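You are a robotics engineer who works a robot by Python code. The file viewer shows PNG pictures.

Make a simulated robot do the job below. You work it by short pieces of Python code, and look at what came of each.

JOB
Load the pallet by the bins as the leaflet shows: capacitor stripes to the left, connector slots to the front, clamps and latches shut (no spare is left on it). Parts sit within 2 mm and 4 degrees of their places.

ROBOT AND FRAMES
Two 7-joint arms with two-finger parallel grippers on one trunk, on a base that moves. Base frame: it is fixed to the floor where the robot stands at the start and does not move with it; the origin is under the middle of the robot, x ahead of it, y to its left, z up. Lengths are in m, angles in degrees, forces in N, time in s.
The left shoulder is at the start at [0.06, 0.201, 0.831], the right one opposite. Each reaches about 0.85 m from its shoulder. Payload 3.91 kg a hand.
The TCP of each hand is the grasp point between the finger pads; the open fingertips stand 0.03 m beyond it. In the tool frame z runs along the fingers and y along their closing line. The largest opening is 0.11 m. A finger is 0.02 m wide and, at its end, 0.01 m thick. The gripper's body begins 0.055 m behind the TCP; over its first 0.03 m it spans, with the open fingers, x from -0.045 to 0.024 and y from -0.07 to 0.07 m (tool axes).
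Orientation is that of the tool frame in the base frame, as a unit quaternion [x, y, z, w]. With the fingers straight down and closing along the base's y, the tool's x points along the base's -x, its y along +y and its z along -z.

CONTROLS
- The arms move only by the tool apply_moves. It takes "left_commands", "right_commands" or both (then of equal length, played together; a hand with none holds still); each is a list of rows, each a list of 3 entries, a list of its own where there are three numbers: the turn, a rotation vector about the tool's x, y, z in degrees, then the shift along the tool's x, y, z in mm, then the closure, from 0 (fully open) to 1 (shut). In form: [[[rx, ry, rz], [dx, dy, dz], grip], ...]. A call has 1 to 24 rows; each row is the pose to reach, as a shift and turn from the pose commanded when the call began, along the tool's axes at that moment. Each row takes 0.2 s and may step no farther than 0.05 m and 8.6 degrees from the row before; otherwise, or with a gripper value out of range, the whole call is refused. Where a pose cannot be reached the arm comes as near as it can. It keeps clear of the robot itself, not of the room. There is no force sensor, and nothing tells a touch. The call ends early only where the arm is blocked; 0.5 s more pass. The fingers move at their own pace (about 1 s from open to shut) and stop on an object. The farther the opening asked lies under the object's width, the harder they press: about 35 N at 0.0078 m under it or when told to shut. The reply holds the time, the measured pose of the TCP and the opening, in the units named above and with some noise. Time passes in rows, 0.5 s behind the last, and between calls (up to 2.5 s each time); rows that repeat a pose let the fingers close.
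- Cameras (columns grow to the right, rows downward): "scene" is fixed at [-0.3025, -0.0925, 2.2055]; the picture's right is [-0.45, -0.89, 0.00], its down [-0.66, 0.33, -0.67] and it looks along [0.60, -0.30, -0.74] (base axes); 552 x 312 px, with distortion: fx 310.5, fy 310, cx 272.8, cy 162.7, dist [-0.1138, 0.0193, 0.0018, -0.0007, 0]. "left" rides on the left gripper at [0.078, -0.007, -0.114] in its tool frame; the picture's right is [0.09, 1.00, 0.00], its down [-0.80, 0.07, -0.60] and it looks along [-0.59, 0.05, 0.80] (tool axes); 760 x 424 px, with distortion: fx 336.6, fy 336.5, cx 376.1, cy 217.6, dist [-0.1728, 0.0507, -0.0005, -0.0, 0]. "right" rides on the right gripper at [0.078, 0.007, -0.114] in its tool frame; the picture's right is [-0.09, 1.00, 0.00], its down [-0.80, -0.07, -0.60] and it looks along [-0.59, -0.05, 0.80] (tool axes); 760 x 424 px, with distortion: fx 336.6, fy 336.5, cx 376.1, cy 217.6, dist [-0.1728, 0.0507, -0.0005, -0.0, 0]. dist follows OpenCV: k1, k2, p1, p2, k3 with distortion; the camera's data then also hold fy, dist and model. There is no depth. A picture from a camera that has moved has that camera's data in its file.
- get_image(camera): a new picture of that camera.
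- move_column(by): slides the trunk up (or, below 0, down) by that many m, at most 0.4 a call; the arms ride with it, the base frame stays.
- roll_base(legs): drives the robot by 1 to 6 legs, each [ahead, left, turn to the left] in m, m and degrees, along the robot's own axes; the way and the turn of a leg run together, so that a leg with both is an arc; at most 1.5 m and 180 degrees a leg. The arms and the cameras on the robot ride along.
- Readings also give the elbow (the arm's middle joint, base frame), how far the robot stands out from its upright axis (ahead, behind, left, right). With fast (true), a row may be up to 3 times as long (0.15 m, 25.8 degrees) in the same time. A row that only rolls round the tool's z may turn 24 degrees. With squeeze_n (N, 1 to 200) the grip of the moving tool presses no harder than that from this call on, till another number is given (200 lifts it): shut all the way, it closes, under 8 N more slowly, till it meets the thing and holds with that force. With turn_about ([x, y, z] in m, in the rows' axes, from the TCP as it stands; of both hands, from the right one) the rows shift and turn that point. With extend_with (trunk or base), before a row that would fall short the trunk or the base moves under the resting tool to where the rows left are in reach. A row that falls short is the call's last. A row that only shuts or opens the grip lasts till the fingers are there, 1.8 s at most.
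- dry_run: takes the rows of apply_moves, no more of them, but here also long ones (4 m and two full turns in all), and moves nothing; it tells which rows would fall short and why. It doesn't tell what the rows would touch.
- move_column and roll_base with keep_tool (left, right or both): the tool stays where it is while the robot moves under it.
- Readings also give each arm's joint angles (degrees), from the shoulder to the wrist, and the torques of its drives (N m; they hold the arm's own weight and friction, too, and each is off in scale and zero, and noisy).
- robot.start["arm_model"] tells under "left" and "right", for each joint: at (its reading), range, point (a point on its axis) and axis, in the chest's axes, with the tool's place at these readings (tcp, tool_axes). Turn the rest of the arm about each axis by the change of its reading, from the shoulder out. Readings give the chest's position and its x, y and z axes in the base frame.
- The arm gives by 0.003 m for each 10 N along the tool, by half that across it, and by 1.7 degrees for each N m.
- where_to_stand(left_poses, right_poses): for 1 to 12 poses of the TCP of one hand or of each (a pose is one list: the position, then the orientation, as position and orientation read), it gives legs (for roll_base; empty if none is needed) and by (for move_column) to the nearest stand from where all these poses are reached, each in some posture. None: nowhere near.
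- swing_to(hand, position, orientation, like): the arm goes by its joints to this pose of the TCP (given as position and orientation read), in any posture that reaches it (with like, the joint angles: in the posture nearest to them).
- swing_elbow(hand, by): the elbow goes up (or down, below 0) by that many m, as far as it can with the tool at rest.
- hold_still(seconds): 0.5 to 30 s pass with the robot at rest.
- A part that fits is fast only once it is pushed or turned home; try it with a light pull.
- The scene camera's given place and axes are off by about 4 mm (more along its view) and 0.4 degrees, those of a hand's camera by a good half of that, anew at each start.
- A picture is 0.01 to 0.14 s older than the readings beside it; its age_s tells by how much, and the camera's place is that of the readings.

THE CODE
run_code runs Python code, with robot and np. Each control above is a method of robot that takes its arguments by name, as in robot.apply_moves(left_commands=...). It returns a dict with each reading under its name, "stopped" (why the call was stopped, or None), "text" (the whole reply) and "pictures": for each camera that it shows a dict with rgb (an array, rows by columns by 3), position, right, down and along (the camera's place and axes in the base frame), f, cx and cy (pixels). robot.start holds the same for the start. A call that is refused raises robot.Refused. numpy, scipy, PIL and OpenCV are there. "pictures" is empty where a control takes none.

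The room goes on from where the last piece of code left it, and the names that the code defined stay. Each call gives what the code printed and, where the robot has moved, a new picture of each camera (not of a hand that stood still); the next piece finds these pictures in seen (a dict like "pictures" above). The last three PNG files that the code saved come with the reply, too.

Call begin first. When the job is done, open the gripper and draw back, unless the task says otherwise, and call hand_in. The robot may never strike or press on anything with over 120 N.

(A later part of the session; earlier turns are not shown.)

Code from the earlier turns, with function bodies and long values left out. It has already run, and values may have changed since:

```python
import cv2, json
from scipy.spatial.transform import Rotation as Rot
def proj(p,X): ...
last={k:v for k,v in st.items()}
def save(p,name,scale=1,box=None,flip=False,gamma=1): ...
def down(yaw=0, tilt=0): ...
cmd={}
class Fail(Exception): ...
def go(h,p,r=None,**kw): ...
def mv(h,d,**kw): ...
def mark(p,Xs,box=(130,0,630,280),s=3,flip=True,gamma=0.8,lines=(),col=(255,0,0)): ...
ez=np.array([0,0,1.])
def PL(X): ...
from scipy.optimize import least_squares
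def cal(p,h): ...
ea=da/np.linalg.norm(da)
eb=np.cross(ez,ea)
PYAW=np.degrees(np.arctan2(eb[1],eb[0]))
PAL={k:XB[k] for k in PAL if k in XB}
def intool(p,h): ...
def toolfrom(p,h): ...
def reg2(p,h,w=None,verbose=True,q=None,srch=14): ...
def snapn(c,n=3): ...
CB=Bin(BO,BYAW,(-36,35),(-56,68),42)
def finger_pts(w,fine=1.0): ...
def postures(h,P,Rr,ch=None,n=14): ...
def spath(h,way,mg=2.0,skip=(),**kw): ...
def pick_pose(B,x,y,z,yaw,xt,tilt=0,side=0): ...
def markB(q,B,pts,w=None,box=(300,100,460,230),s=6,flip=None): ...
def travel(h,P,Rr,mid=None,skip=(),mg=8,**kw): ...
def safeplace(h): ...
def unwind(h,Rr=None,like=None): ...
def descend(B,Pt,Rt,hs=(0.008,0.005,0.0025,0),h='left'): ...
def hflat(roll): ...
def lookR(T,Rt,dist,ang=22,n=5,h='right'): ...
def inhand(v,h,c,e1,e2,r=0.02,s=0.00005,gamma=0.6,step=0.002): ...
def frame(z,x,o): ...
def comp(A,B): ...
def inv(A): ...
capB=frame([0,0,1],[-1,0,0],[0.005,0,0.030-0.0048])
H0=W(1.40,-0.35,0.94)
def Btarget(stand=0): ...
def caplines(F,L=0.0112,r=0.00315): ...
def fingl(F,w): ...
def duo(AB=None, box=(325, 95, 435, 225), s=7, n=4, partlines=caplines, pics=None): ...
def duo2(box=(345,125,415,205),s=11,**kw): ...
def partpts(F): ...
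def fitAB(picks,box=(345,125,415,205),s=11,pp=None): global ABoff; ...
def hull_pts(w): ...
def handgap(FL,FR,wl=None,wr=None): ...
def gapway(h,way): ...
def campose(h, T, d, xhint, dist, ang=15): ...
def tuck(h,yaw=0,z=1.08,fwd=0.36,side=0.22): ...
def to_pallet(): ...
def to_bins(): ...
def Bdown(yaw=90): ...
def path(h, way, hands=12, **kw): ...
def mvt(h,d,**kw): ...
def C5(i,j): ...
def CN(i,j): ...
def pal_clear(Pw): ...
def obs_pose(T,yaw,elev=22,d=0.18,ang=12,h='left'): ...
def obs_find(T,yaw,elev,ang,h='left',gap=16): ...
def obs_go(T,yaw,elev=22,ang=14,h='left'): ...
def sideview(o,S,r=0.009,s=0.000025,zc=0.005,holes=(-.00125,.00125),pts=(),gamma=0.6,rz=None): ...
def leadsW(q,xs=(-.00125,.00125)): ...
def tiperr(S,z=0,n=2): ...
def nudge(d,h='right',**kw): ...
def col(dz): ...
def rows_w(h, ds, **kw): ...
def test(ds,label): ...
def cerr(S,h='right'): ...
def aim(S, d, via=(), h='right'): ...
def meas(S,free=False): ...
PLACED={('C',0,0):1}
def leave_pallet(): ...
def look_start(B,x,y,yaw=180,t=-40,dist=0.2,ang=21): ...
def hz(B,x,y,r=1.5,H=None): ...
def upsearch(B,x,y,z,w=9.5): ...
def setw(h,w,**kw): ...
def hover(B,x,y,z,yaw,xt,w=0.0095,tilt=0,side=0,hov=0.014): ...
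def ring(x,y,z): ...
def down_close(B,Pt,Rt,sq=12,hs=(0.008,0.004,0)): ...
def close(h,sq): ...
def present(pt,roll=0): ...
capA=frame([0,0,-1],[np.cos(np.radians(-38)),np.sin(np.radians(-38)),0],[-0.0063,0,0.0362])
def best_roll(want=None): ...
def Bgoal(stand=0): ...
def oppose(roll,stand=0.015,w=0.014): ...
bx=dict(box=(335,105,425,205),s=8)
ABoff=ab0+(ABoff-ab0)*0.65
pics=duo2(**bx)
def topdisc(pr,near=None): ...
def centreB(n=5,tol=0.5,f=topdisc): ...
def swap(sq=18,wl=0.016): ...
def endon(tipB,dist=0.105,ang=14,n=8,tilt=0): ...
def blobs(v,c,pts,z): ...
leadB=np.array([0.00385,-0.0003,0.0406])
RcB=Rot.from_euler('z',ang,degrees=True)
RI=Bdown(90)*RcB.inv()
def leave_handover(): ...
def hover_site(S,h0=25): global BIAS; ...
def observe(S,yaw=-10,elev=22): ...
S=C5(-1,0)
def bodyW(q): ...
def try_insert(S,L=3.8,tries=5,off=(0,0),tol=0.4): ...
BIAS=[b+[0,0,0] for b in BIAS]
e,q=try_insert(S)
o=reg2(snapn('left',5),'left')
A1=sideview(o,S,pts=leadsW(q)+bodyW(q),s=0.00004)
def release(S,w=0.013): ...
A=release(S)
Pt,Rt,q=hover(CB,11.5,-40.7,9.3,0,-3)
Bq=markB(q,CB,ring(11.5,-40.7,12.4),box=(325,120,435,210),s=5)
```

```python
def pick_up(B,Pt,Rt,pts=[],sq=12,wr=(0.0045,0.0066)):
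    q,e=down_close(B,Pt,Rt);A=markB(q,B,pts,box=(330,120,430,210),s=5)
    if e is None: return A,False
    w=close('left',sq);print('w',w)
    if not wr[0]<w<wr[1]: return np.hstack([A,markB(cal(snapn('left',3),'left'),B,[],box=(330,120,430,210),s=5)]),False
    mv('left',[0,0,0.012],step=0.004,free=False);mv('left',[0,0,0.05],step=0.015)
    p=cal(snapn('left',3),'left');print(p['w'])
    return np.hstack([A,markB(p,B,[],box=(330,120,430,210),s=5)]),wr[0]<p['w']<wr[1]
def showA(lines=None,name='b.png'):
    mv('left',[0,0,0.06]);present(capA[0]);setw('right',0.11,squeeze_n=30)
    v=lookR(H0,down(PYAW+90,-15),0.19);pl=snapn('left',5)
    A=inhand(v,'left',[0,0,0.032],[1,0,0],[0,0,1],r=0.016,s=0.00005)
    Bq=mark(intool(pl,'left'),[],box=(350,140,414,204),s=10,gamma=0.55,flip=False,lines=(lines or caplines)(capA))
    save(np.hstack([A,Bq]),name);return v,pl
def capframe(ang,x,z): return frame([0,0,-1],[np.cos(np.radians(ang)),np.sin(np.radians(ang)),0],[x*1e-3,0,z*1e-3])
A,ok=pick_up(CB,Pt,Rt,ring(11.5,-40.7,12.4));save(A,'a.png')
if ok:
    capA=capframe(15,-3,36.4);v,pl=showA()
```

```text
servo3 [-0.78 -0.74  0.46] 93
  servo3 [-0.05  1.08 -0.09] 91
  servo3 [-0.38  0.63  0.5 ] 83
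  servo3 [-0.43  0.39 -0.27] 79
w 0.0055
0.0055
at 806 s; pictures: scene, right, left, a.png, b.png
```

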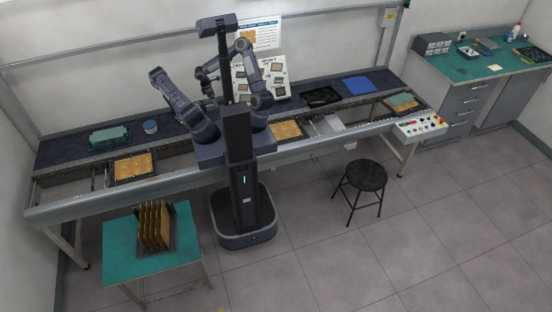

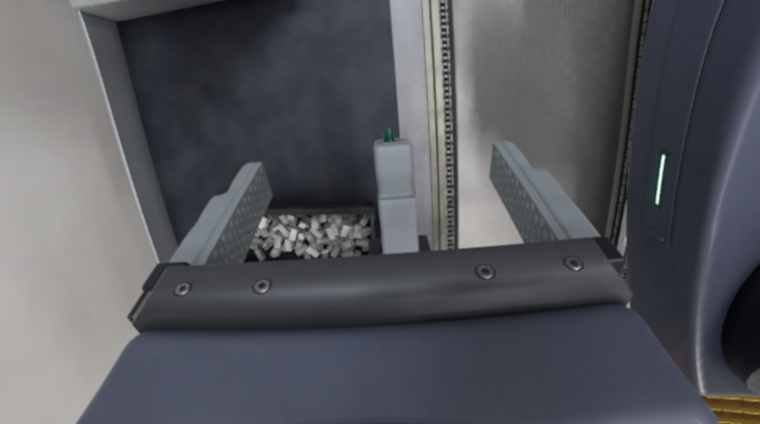

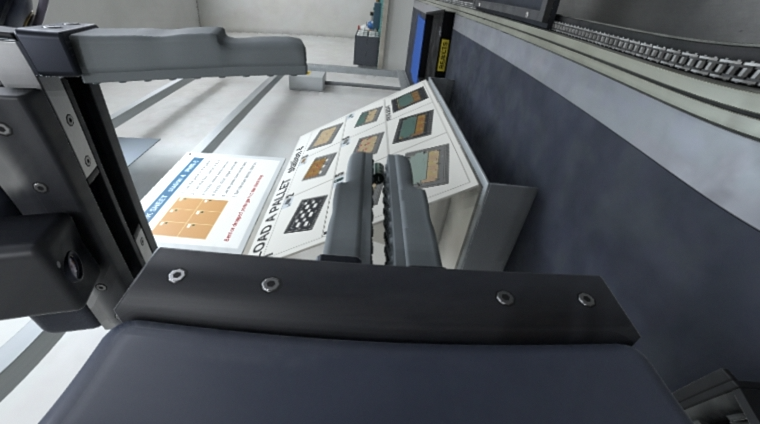

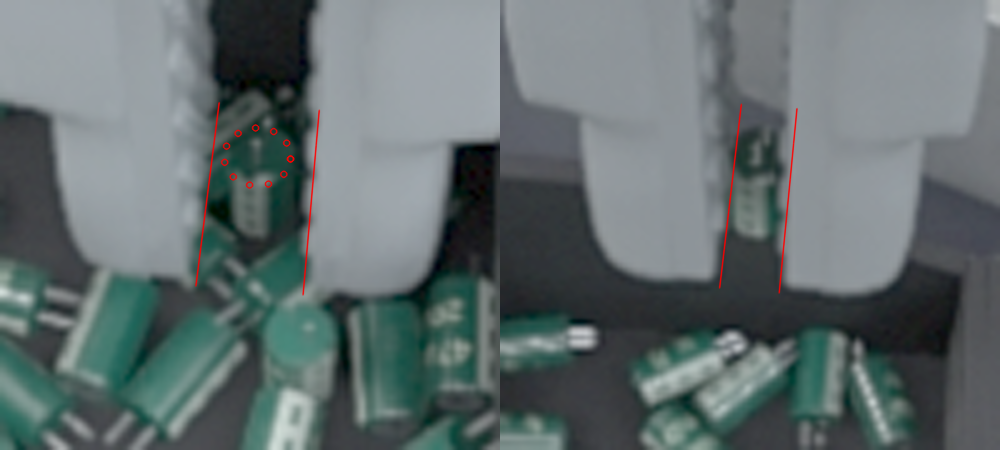

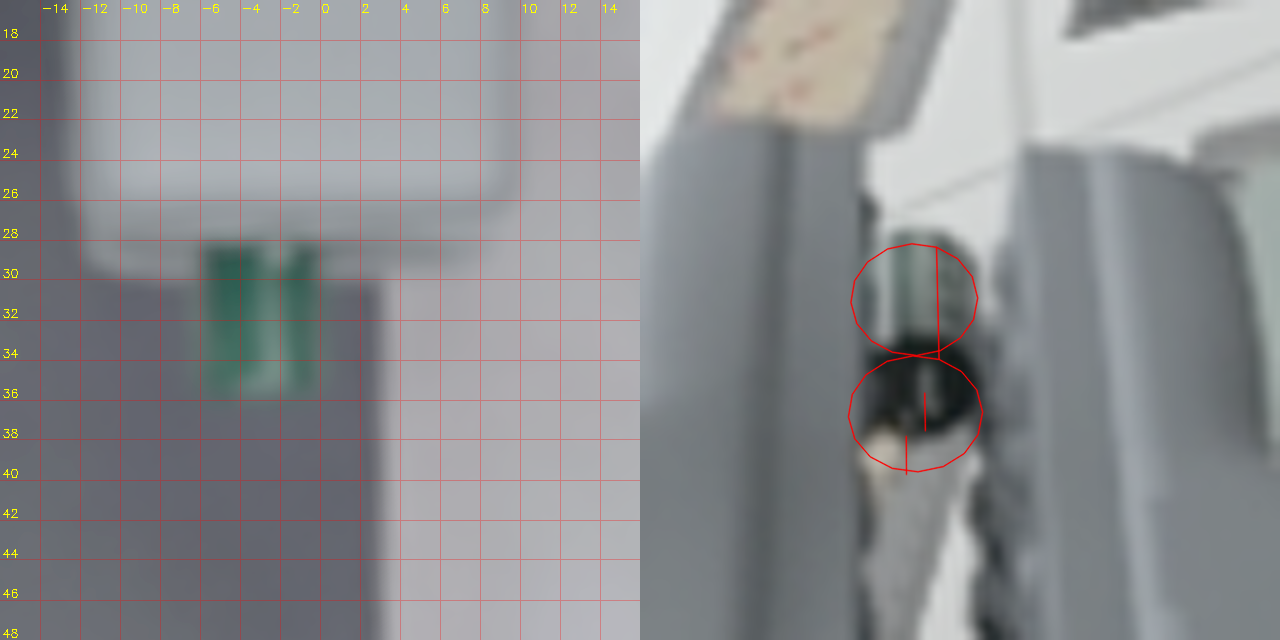

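```python
ABW=hflat(-50).apply([-0.0009,-0.0005,-0.0011])
def topdisc(pr,stand=0.0):
    c0=capB[0]+[0,0,stand];pt=intool(pr,'right');c=proj(pt,[c0])[0];x0,y0=int(c[0])-13,int(c[1])-13
    g=pr['rgbf'][y0:y0+27,x0:x0+27].mean(2);g2=cv2.resize(g,None,fx=4,fy=4,interpolation=cv2.INTER_CUBIC)
    rr=np.hypot(*np.mgrid[-28:29,-28:29]);k=(rr<19).astype(np.float32);k2=(rr<26).astype(np.float32)-k
    r=cv2.filter2D(g2,-1,k/k.sum()-k2/k2.sum());r[:18]=r[-18:]=0;r[:,:18]=r[:,-18:]=0;iy,ix=np.unravel_index(r.argmax(),r.shape);uv=np.array([x0+(ix+.5)/4-.5,y0+(iy+.5)/4-.5])
    s=least_squares(lambda x:proj(pt,[c0+[x[0]*1e-3,x[1]*1e-3,0]])[0]-uv,[0,0]);return s.x,r.max(),uv
def meet():
    global ABoff,pics
    r=best_roll();print('roll',r);ABoff=hflat(r).inv().apply(ABW);oppose(r)
    for st,g in((0.015,0.7),(0.008,0.4)):
        if st<0.015: path('right',[Bgoal(st)],hands=None,step=0.004,free=False,chk=False)
        d,sc,uv=topdisc(snapn('right',3),st);print('disc',d.round(2),round(sc))
        if sc<35: print('no disc');pics=duo2(**bx);return False
        ABoff=ABoff-g*(cmd['left'][1].inv()*cmd['right'][1]).apply([d[0]*1e-3,d[1]*1e-3,0])
    path('right',[Bgoal(0)],hands=None,step=0.003,free=False,chk=False)
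    d=centreB(f=topdisc);pics=duo2(**bx);return True
capA=capframe(18,-1.85,37.3)
meet();print(last['left_joint angles'],last['right_joint angles'])
```

```text
roll -108
disc [ 0.67 -2.32] 81
disc [ 0.16 -0.6 ] 80
disc [ 0.72 -0.68] 96
disc [ 0.55 -0.23] 90
[8.5, 65.4, -14.7, 111.8, 76.2, 83.7, 18.0] [66.6, 99.0, 60.4, 112.4, -23.4, 35.5, -101.9]
at 821 s; pictures: scene, right, left, a.png
```

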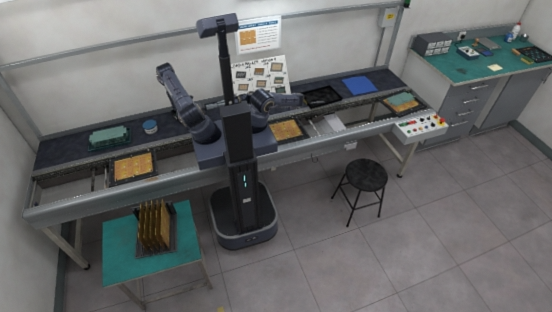

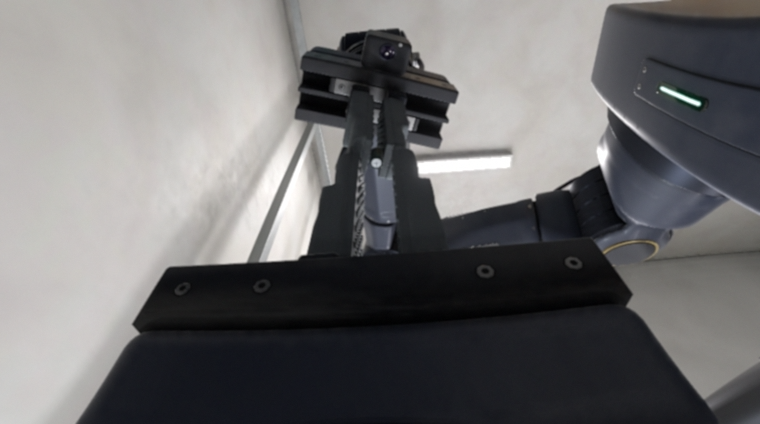

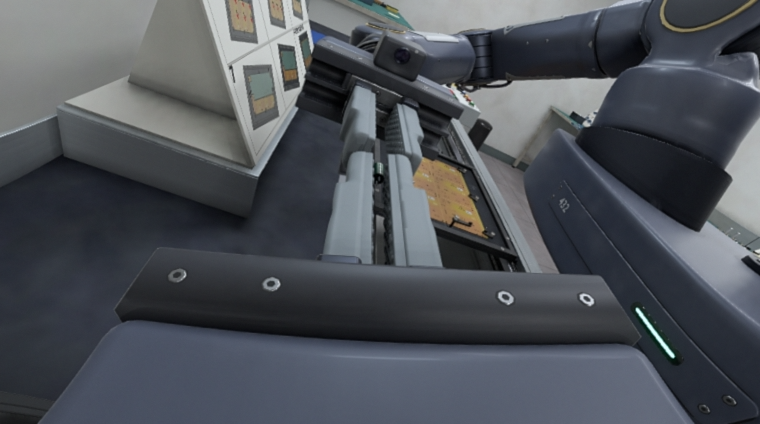

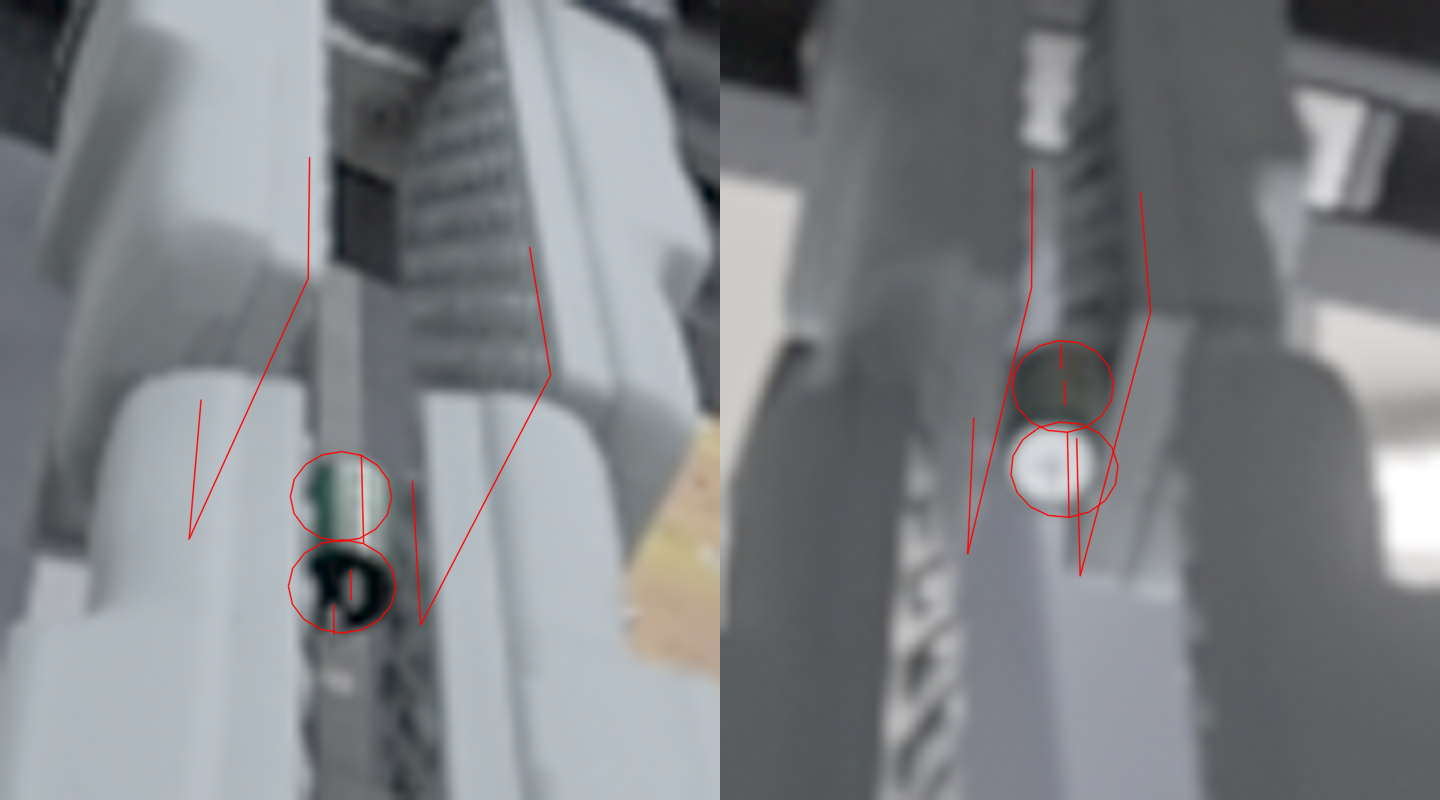

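```python
def endview(c=[0.005,0,0.038],r=0.016):
    global v
    v=endon(c)
    A=inhand(v,'right',c,[1,0,0],[0,-1,0],r=r,s=r/320,gamma=0.6)
    Bq=inhand(v,'right',c,[1,0,0],[0,-1,0],r=r/2,s=r/640,gamma=0.6,step=0.001)
    save(np.hstack([A,Bq]),'a.png')
if swap():
    print(topdisc(snapn('right',4)));endview()
```

```text
right 0.0051
0.0051
(array([0.9042, 0.1567]), np.float32(59.333424), array([376.625, 161.625]))
at 828 s; pictures: scene, right, left, a.png
```

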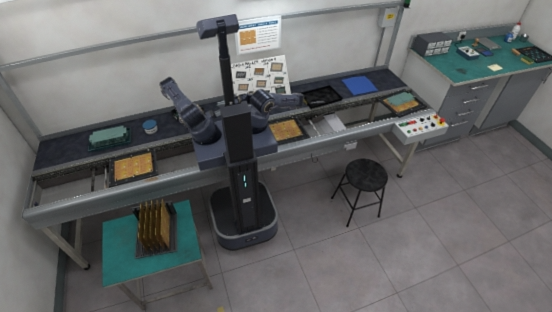

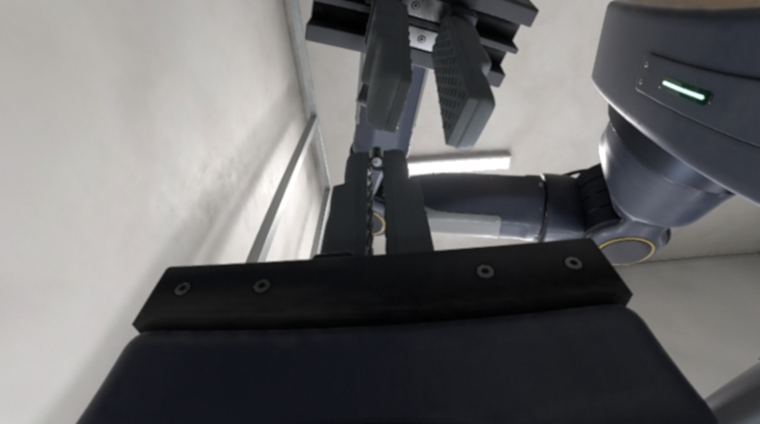

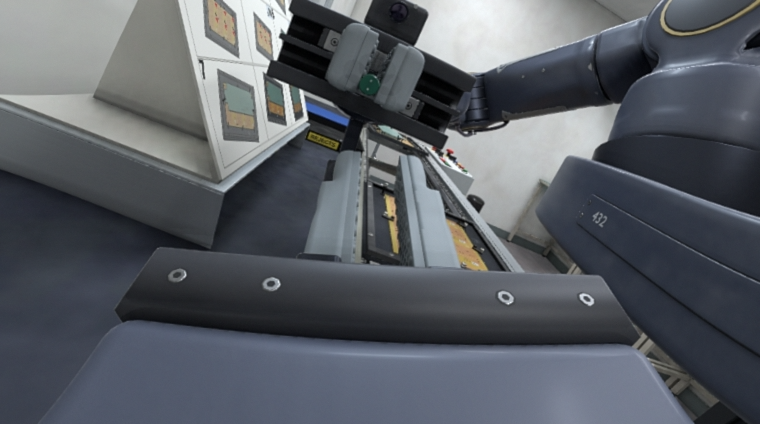

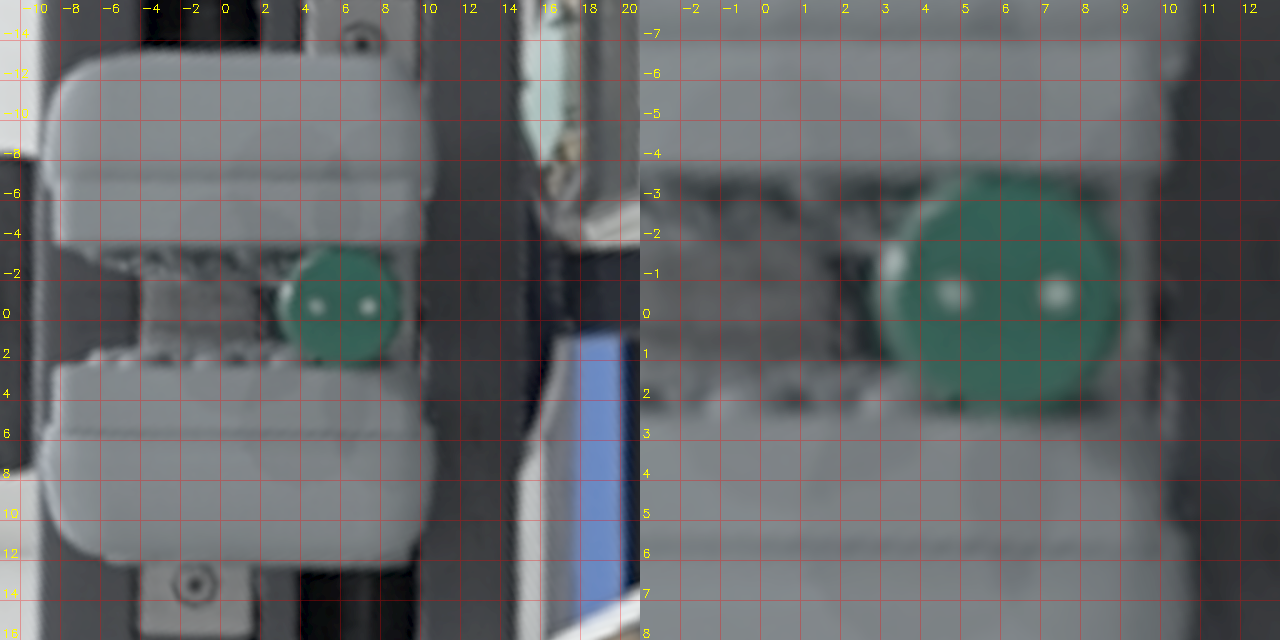

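```python
leadB=np.array([0.0056,-0.00015,0.0405]);RcB=Rot.from_euler('z',0.2,degrees=True);RI=Bdown(90)*RcB.inv()
def go_site(S,yaw=-10,lines=None):
    global o,q
    leave_handover();print(last['right_width']);to_pallet()
    q=hover_site(S);print(observe(S,yaw),last['left_joint angles'],last['right_joint angles'])
    aim(S,[0,0,2.5]);e,Rm,q=meas(S,True);print(e.round(2))
    o=reg2(snapn('left',5),'left');save(sideview(o,S,pts=leadsW(q)+bodyW(q),s=0.00003),'a.png')
S=C5(1,0);go_site(S)
```

```text
0.0051
arrive [ 0.77 -0.42 23.35] [ 0.1  -0.25  0.18] 46
[ 0.32  1.   14.37] [ 0.22 -0.4   0.25] 36
[-0.2   0.9   9.52] [ 0.22 -0.39  0.24] 37
[ 0.83 -0.1   5.49] [ 0.14 -0.37  0.29] 31
0.21000000000000005 [-78.1, 83.5, -55.6, 99.7, -16.3, -12.5, 71.4] [12.9, 66.3, 40.8, 69.3, -61.9, 71.0, -50.1]
[0.52 1.21 2.46]
reg2 left 86 [ 0.5 -0.8  0.5 -0.7 -0.  -0.4] 0.15
at 859 s; pictures: scene, right, left, a.png
```

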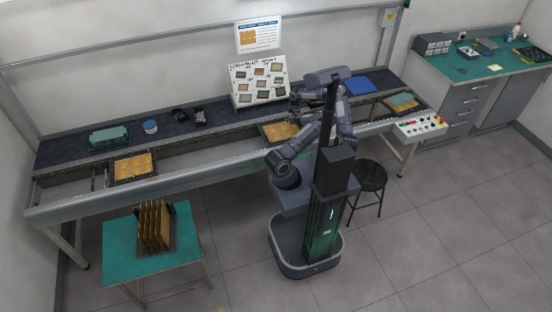

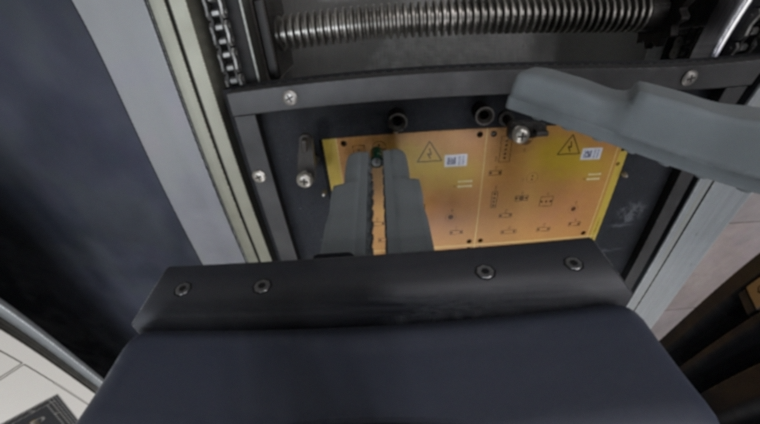

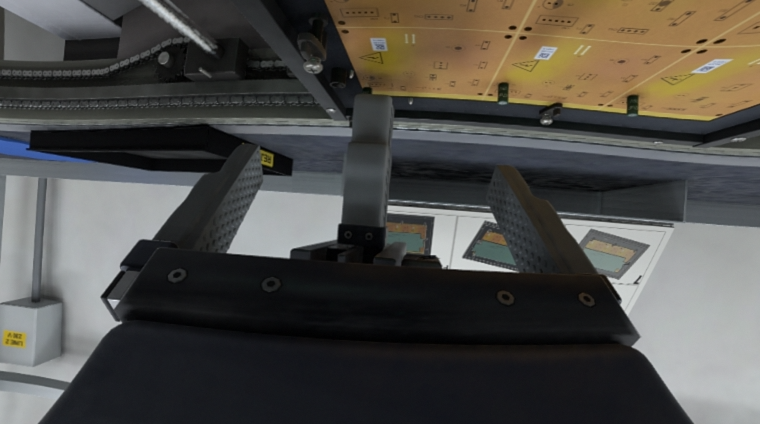

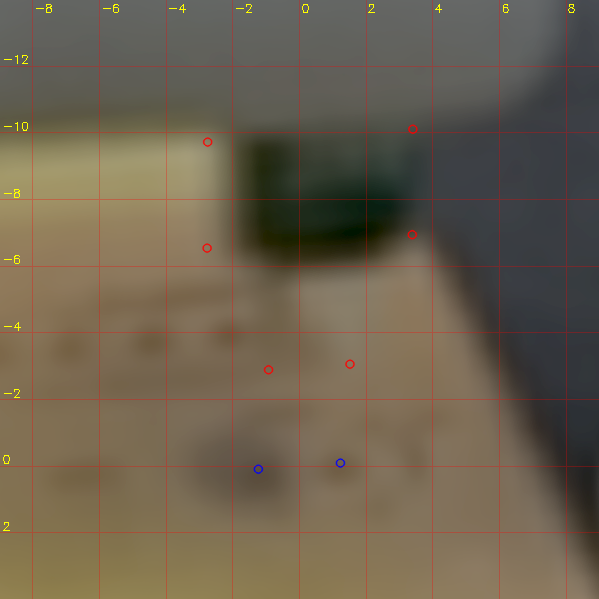

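```python
leadB[2]=0.0403
e,q=try_insert(S)
o=reg2(snapn('left',5),'left');A1=sideview(o,S,pts=leadsW(q)+bodyW(q),s=0.00004);save(A1,'a.png')
```

```text
hover [-0.26 -0.18  2.34] down [-0.64  0.26  0.11] [ 0.23 -0.44  0.26]
hover [0.23 0.01 2.11] down [-0.3   0.29 -1.16] [ 0.23 -0.39  0.28]
   on [ 0.09  0.2  -3.03]
   seat [ 0.22  0.19 -3.43] [ 0.26 -0.45  0.27]
reg2 left 81 [ 0.5 -0.8  0.4 -0.6 -0.  -0.3] 0.15
at 865 s; pictures: scene, right, a.png
```

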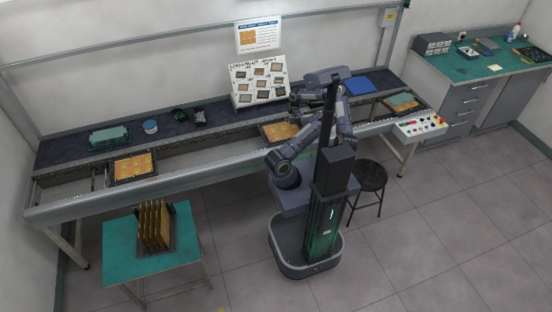

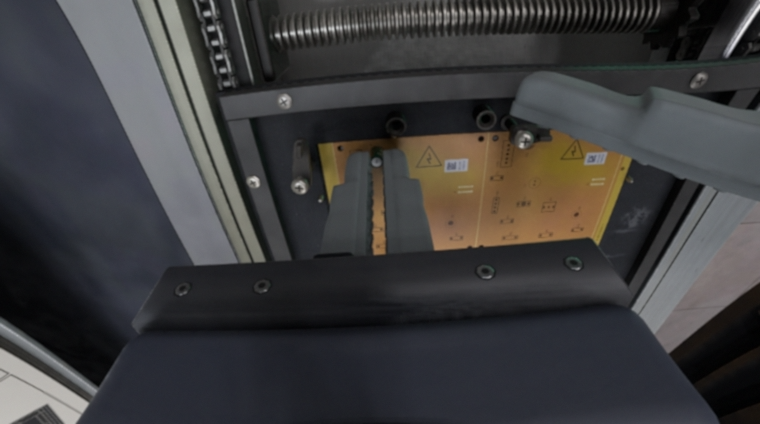

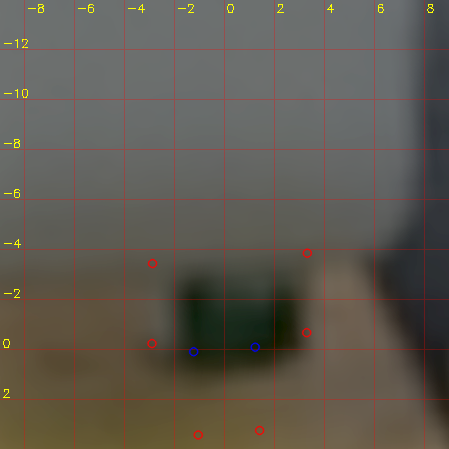

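```python
A=release(S);PLACED[('C',1,0)]=1
leave_pallet();to_bins()
Pt,Rt,q=hover(CB,16.7,-23,9.6,-90,-6.0)
Bq=markB(q,CB,ring(16.7,-23,12.4),box=(325,120,435,210),s=5,flip=True)
save(np.hstack([A[:449],Bq[:449]]),'a.png')
```

```text
reg2 left 83 [ 0.5 -0.8  0.5 -0.6 -0.  -0.5] 0.13
w 0.0101
  servo3 [ 1.   -0.09 -0.15] 90
  servo3 [-0.05 -0.22  0.44] 97
at 897 s; pictures: scene, right, left, a.png
```

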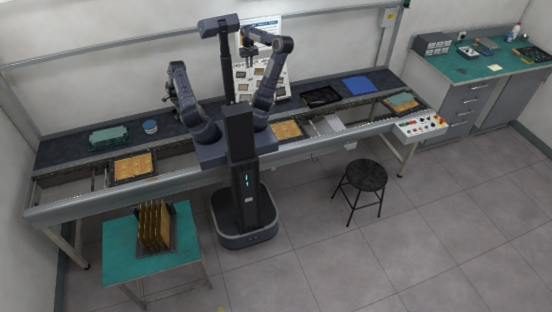

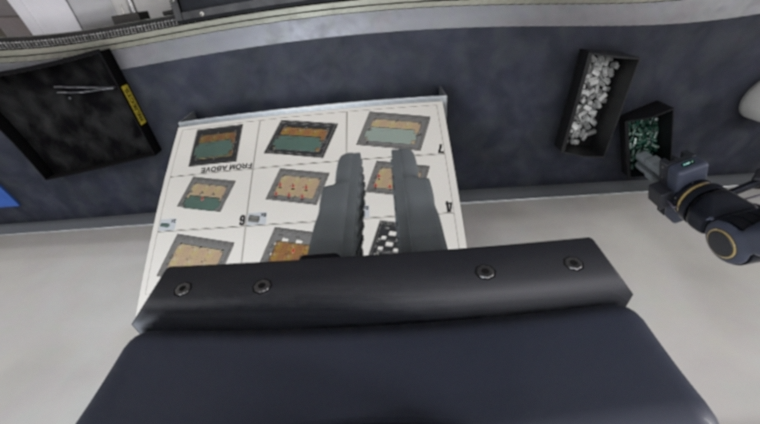

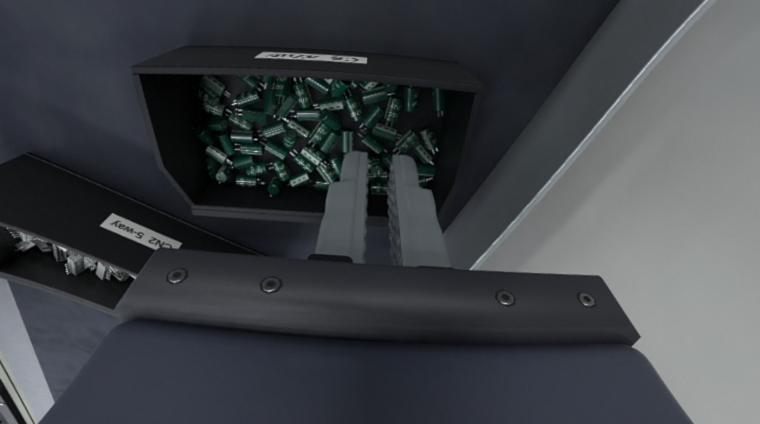

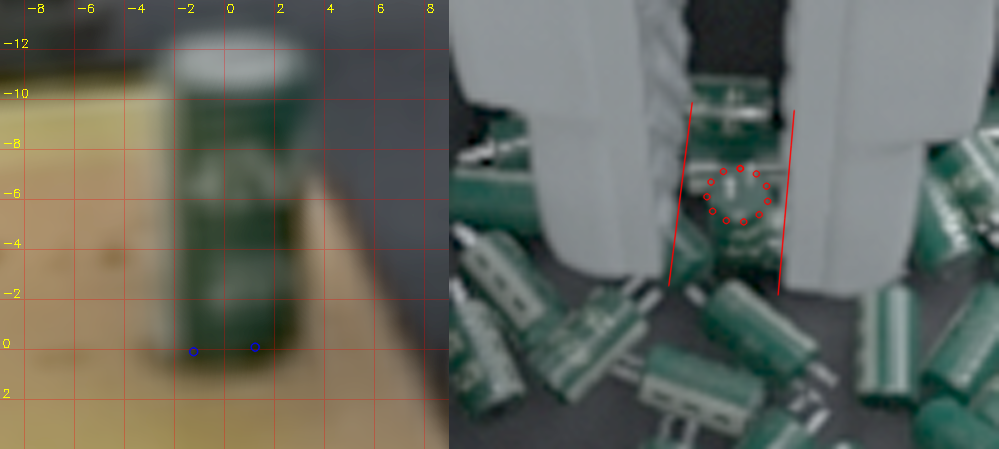

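```python
A,ok=pick_up(CB,Pt,Rt,ring(16.7,-23,12.4));save(A,'a.png')
if ok:
    capA=capframe(-107,-5.5,36.8);v,pl=showA()
```

```text
servo3 [-0.08 -0.24  0.46] 99
  servo3 [-0.04  0.36  0.09] 87
  servo3 [-0.02  0.93 -0.95] 84
  servo3 [ 0.88 -1.06  0.45] 75
w 0.0054
0.0054
at 915 s; pictures: scene, right, left, a.png, b.png
```

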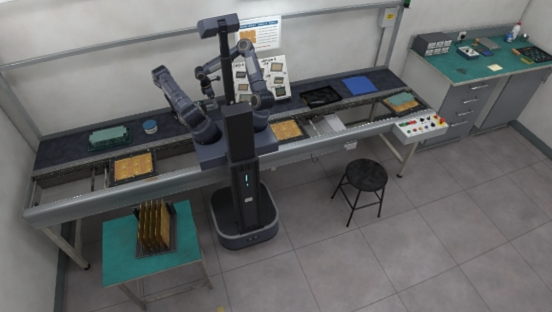

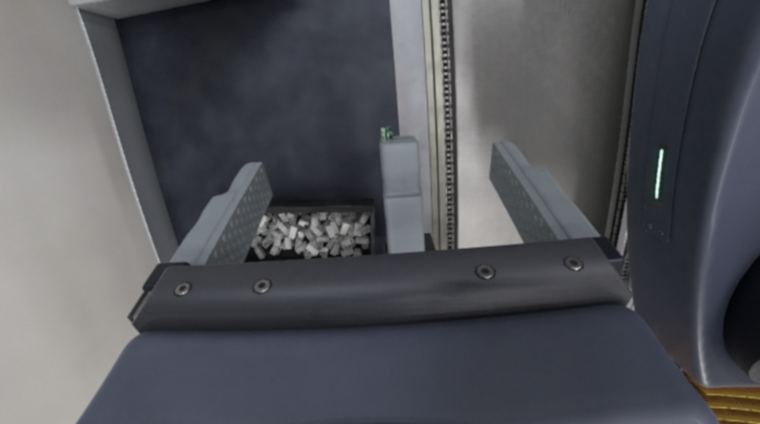

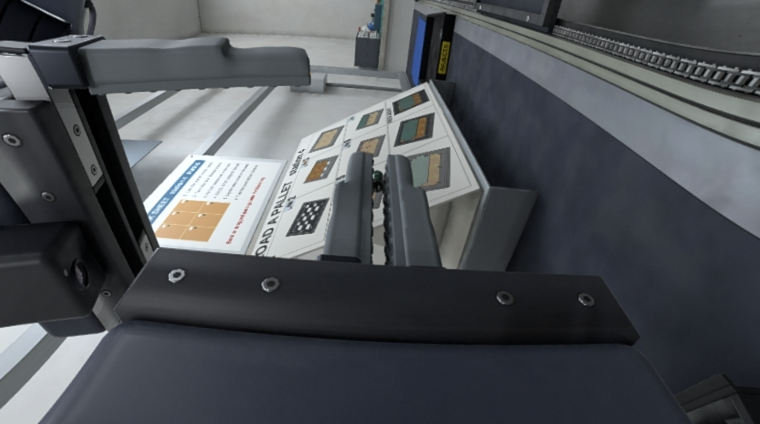

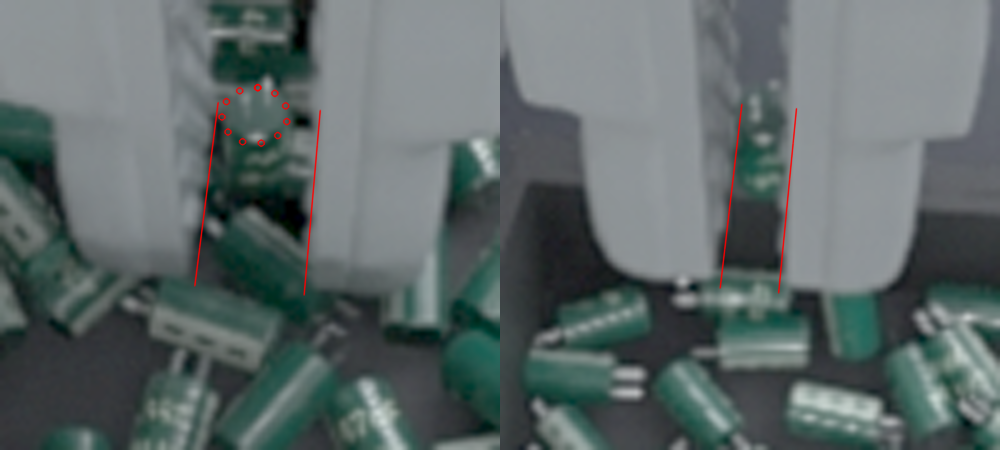

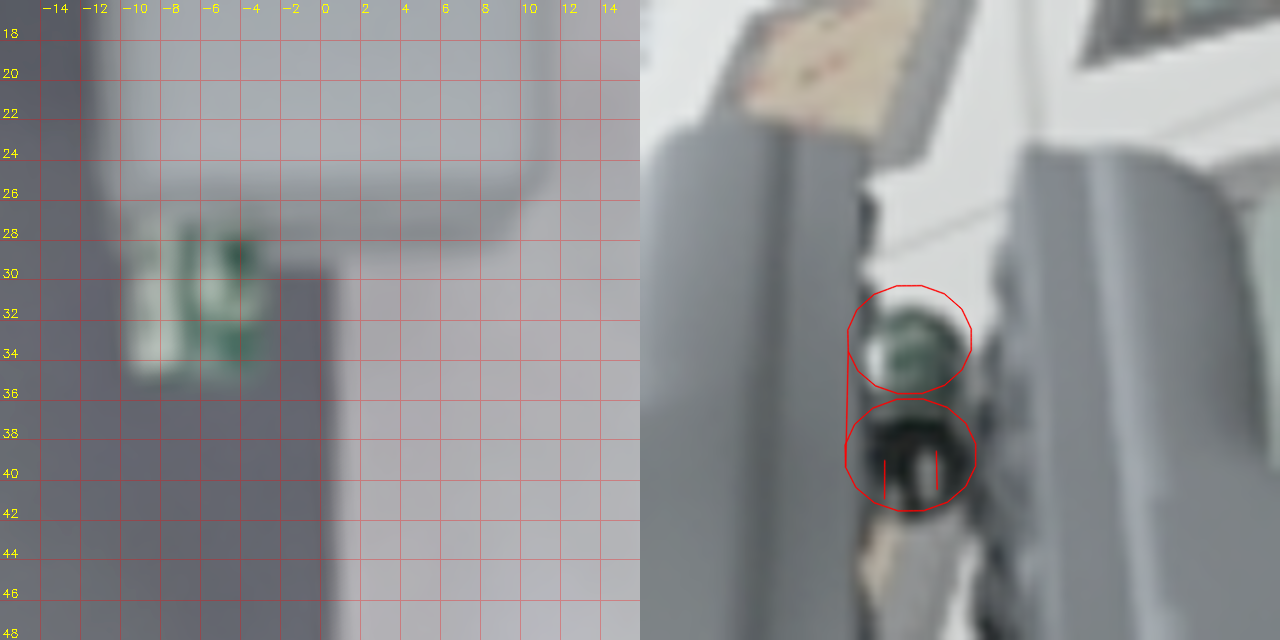

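```python
capA=capframe(-137,-6.5,37.2)
ok=meet();print(last['left_joint angles'],last['right_joint angles'])
```

```text
roll 47
disc [ 0.47 -0.18] 79
disc [ 1.9  -0.44] 79
disc [ 0.93 -0.08] 86
[17.4, 64.9, -4.5, 111.8, 69.4, 74.9, -134.9] [70.9, 104.3, 64.4, 114.2, -36.5, 37.0, -91.2]
at 928 s; pictures: scene, right, left, a.png
```

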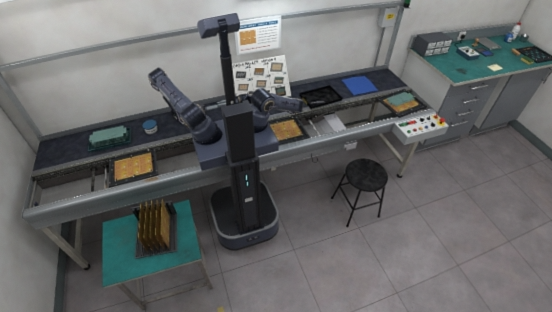

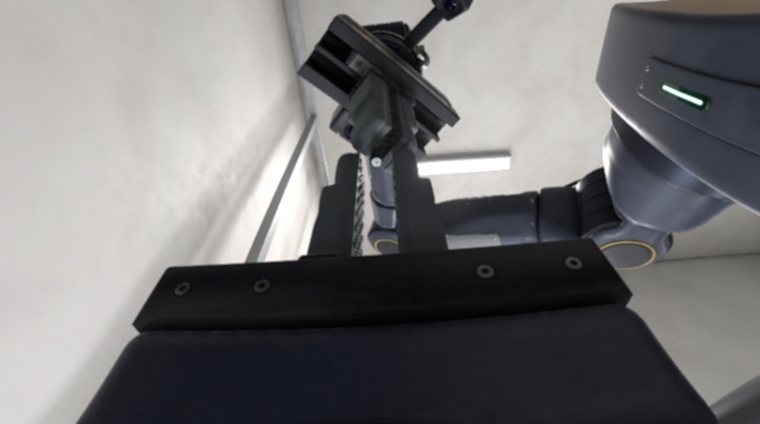

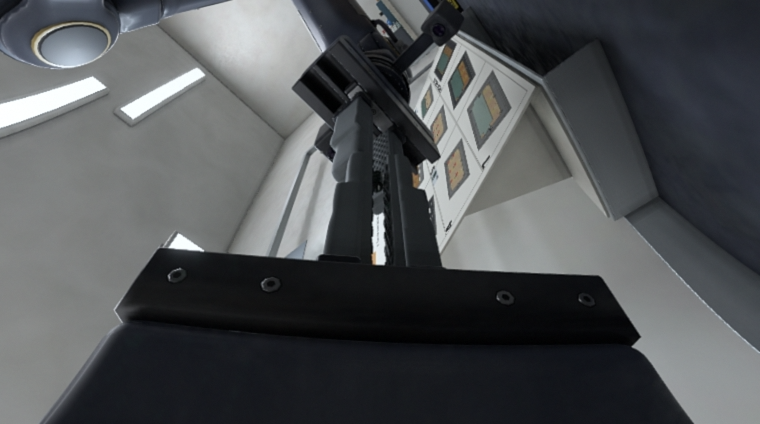

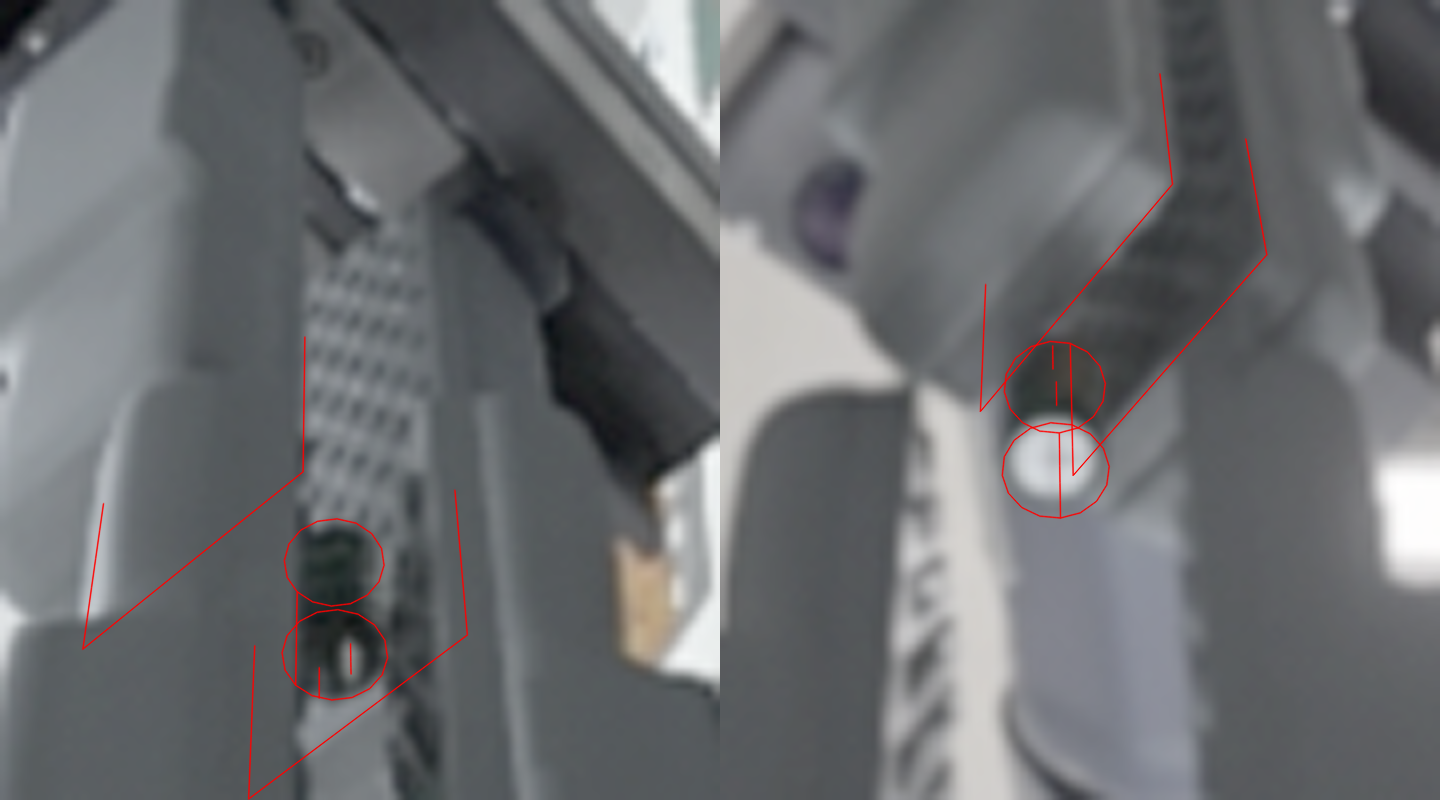

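```python
P,Rr=cmd['right'];path('right',[(P-Rr.apply([0,0,0.002]),Rr),(P+Rr.apply([0,0,0.0008]),Rr)],hands=None,free=False,chk=False)
d=centreB(f=topdisc)
if abs(d[1])<0.7 and swap():
    print(topdisc(snapn('right',4)));endview()
```

```text
disc [-0.15  0.18] 86
right 0.0049
0.0049
(array([-0.1535,  0.179 ]), np.float32(58.717495), array([376.875, 163.625]))
Traceback (most recent call last):
  File "code128", line 3, in endview
    v=endon(c)
  File "code121", line 4, in endon
    spath('left',[E0,E]);return cal(snapn('left',n),'left')
    ~~~~~^^^^^^^^^^^^^^^
  File "code74", line 21, in spath
    return path(h,way,**kw)
  File "code92", line 15, in path
    if g<hands and g<g0-0.5: raise Fail(f'hands too near: {g:.1f} (now {g0:.1f})')
                             ^^^^^^^^^^^^^^^^^^^^^^^^^^^^^^^^^^^^^^^^^^^^^^^^^^^^^
Fail: hands too near: 8.3 (now 59.7)
at 933 s; pictures: scene, right, left
```

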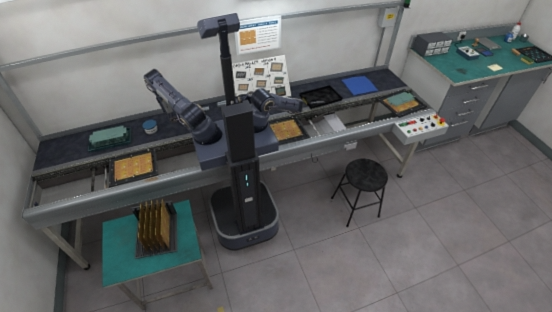

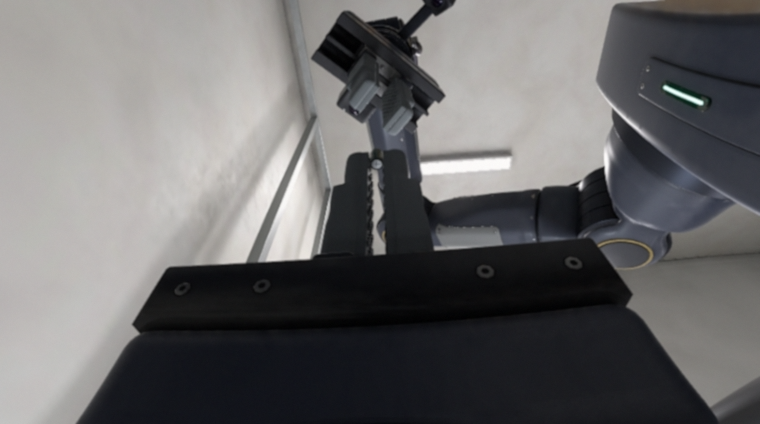

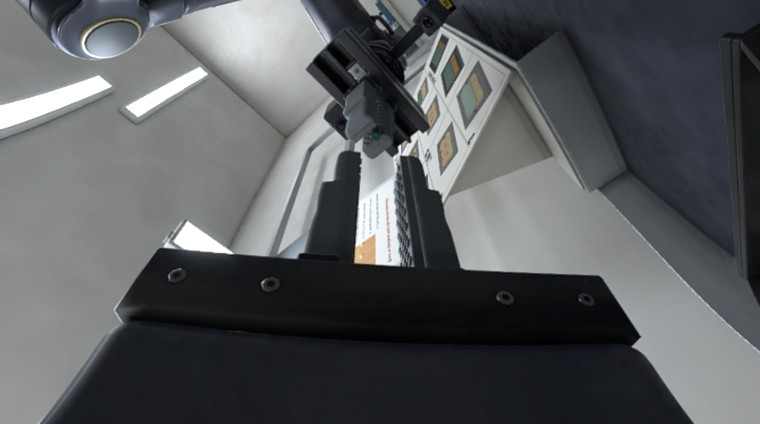

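```python
def endon(tipB,dist=0.105,ang=14,n=8):
    P,Rr=cmd['right'];zc=Rr.apply([0,0,1]);tip=P+Rr.apply(tipB);x=-Rr.apply([1,0,0])
    E=campose('left',tip,-zc,x,dist,ang);E0=campose('left',tip,-zc,x,dist+0.06,ang)
    r0=cmd['left'][1];xa=r0.apply([1,0,0]);roll=np.degrees(np.arctan2(-xa[2],-xa@eb));roll=roll-360 if roll>85 else roll
    way=[(cmd['left'][0],hflat(r)) for r in np.linspace(roll,-90,4)[1:]] if abs(roll+90)>30 else []
    spath('left',way+[E0,E]);return cal(snapn('left',n),'left')
endview()
```

```text
at 939 s; pictures: scene, right, left, a.png
```

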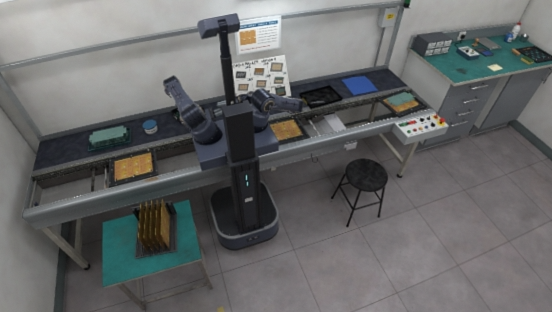

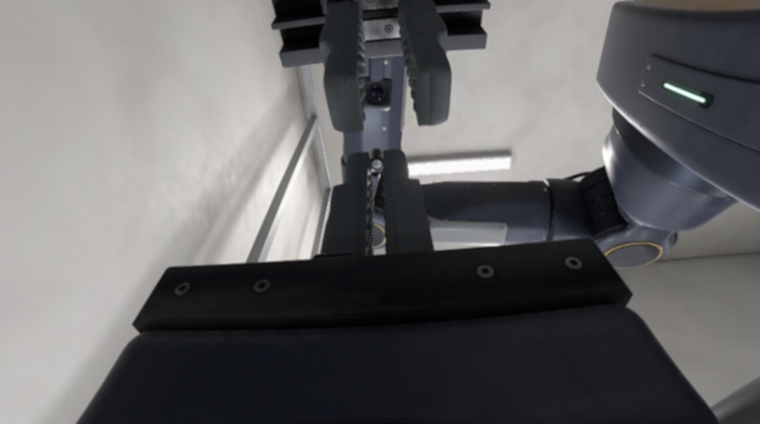

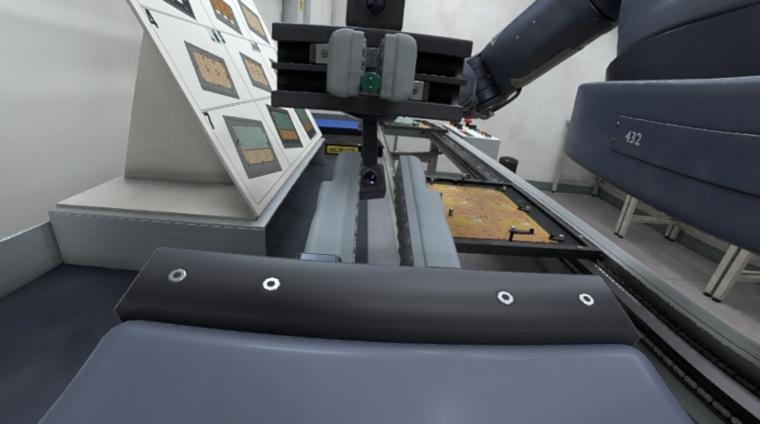

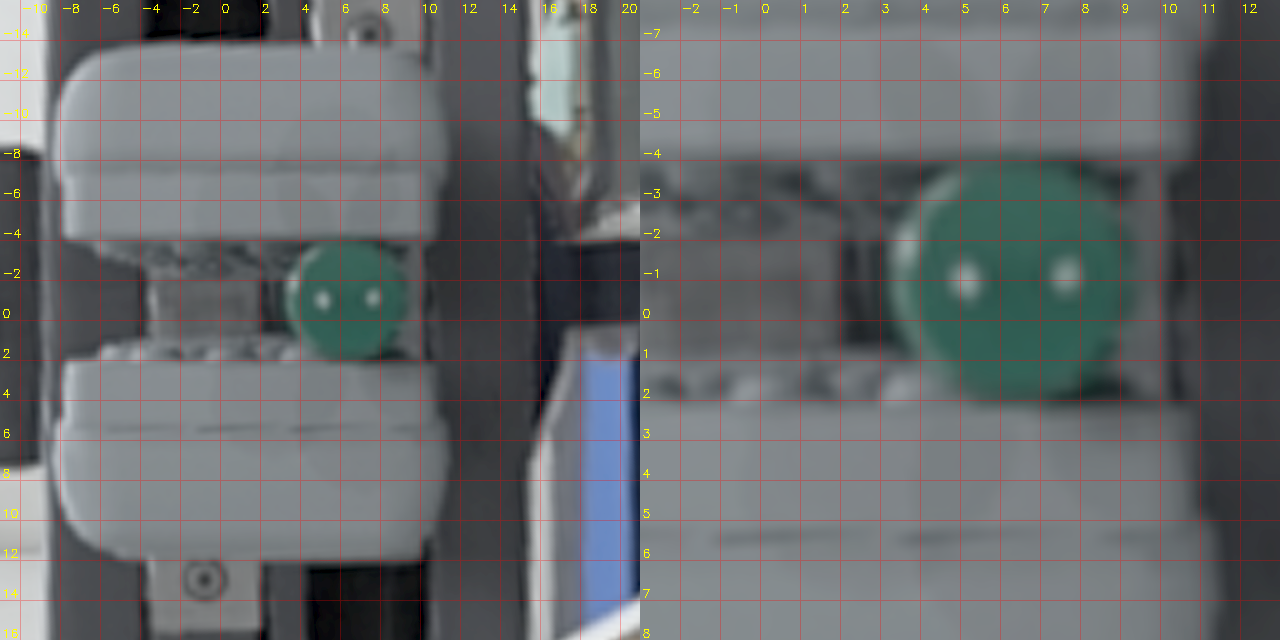

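```python
leadB=np.array([0.00528,-0.00015,0.0391]);RcB=Rot.from_euler('z',2.8,degrees=True);RI=Bdown(90)*RcB.inv()
S=C5(1,1)
def finger_clear(S,w=13,dz=-3.6):
    P=S+dz*1e-3*ez-RI.apply(leadB);a,b,z=PL(P+RI.apply(finger_pts(w))*1e-3).T*1e3;out={}
    for k,ph,L in(('lL',270,33),('lR',270,20),('lB',0,20)):
        p=PL(PAL[k])*1e3;d=np.array([np.cos(np.radians(ph)),np.sin(np.radians(ph))]);t=np.clip((a-p[0])*d[0]+(b-p[1])*d[1],0,L)
        out[k]=np.hypot(np.maximum(np.hypot(a-p[0]-t*d[0],b-p[1]-t*d[1])-4.5,0),np.maximum(z-25,0)).min().round(1)
    return out
print(finger_clear(S))
def observe(S,yaws=(-10,-35,-60,-90),elev=22):
    setw('left',0.11)
    for yaw in np.atleast_1d(yaws):
        d=obs_find(S+0.003*ez,yaw,elev,14)
        if d is None: continue
        E=obs_pose(S+0.003*ez,yaw,elev+6,d+0.05,14);E2=obs_pose(S+0.003*ez,yaw,elev,d,14)
        ps=postures('left',*E2);p1=postures('left',*E)
        if not ps or not p1 or ps[0][0]<10: print('no posture',yaw);continue
        try:
            travel('left',*E,mid=E[0]+[0,0,0.08]-0.03*ea);spath('left',[E2],mg=5,step=0.02);return yaw,d
        except Fail as e: print(yaw,str(e)[:200])
leave_handover();print(last['right_width']);to_pallet()
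P=S+0.035*ez-RI.apply(leadB);travel('right',P+[0,0,0.04],RI);spath('right',[(P,RI)],step=0.02)
e,Rm,q=tiperr(S);print(e,q['nreg'])
save(mark(q,[PAL['lR'],S],box=(320,90,480,210),s=6,flip=False,gamma=0.6),'a.png')
```

```text
{'lL': np.float64(217.6), 'lR': np.float64(2.5), 'lB': np.float64(90.8)}
0.0049
[-1.1228  0.9537 34.5335] 37
at 959 s; pictures: scene, right, left, a.png
```

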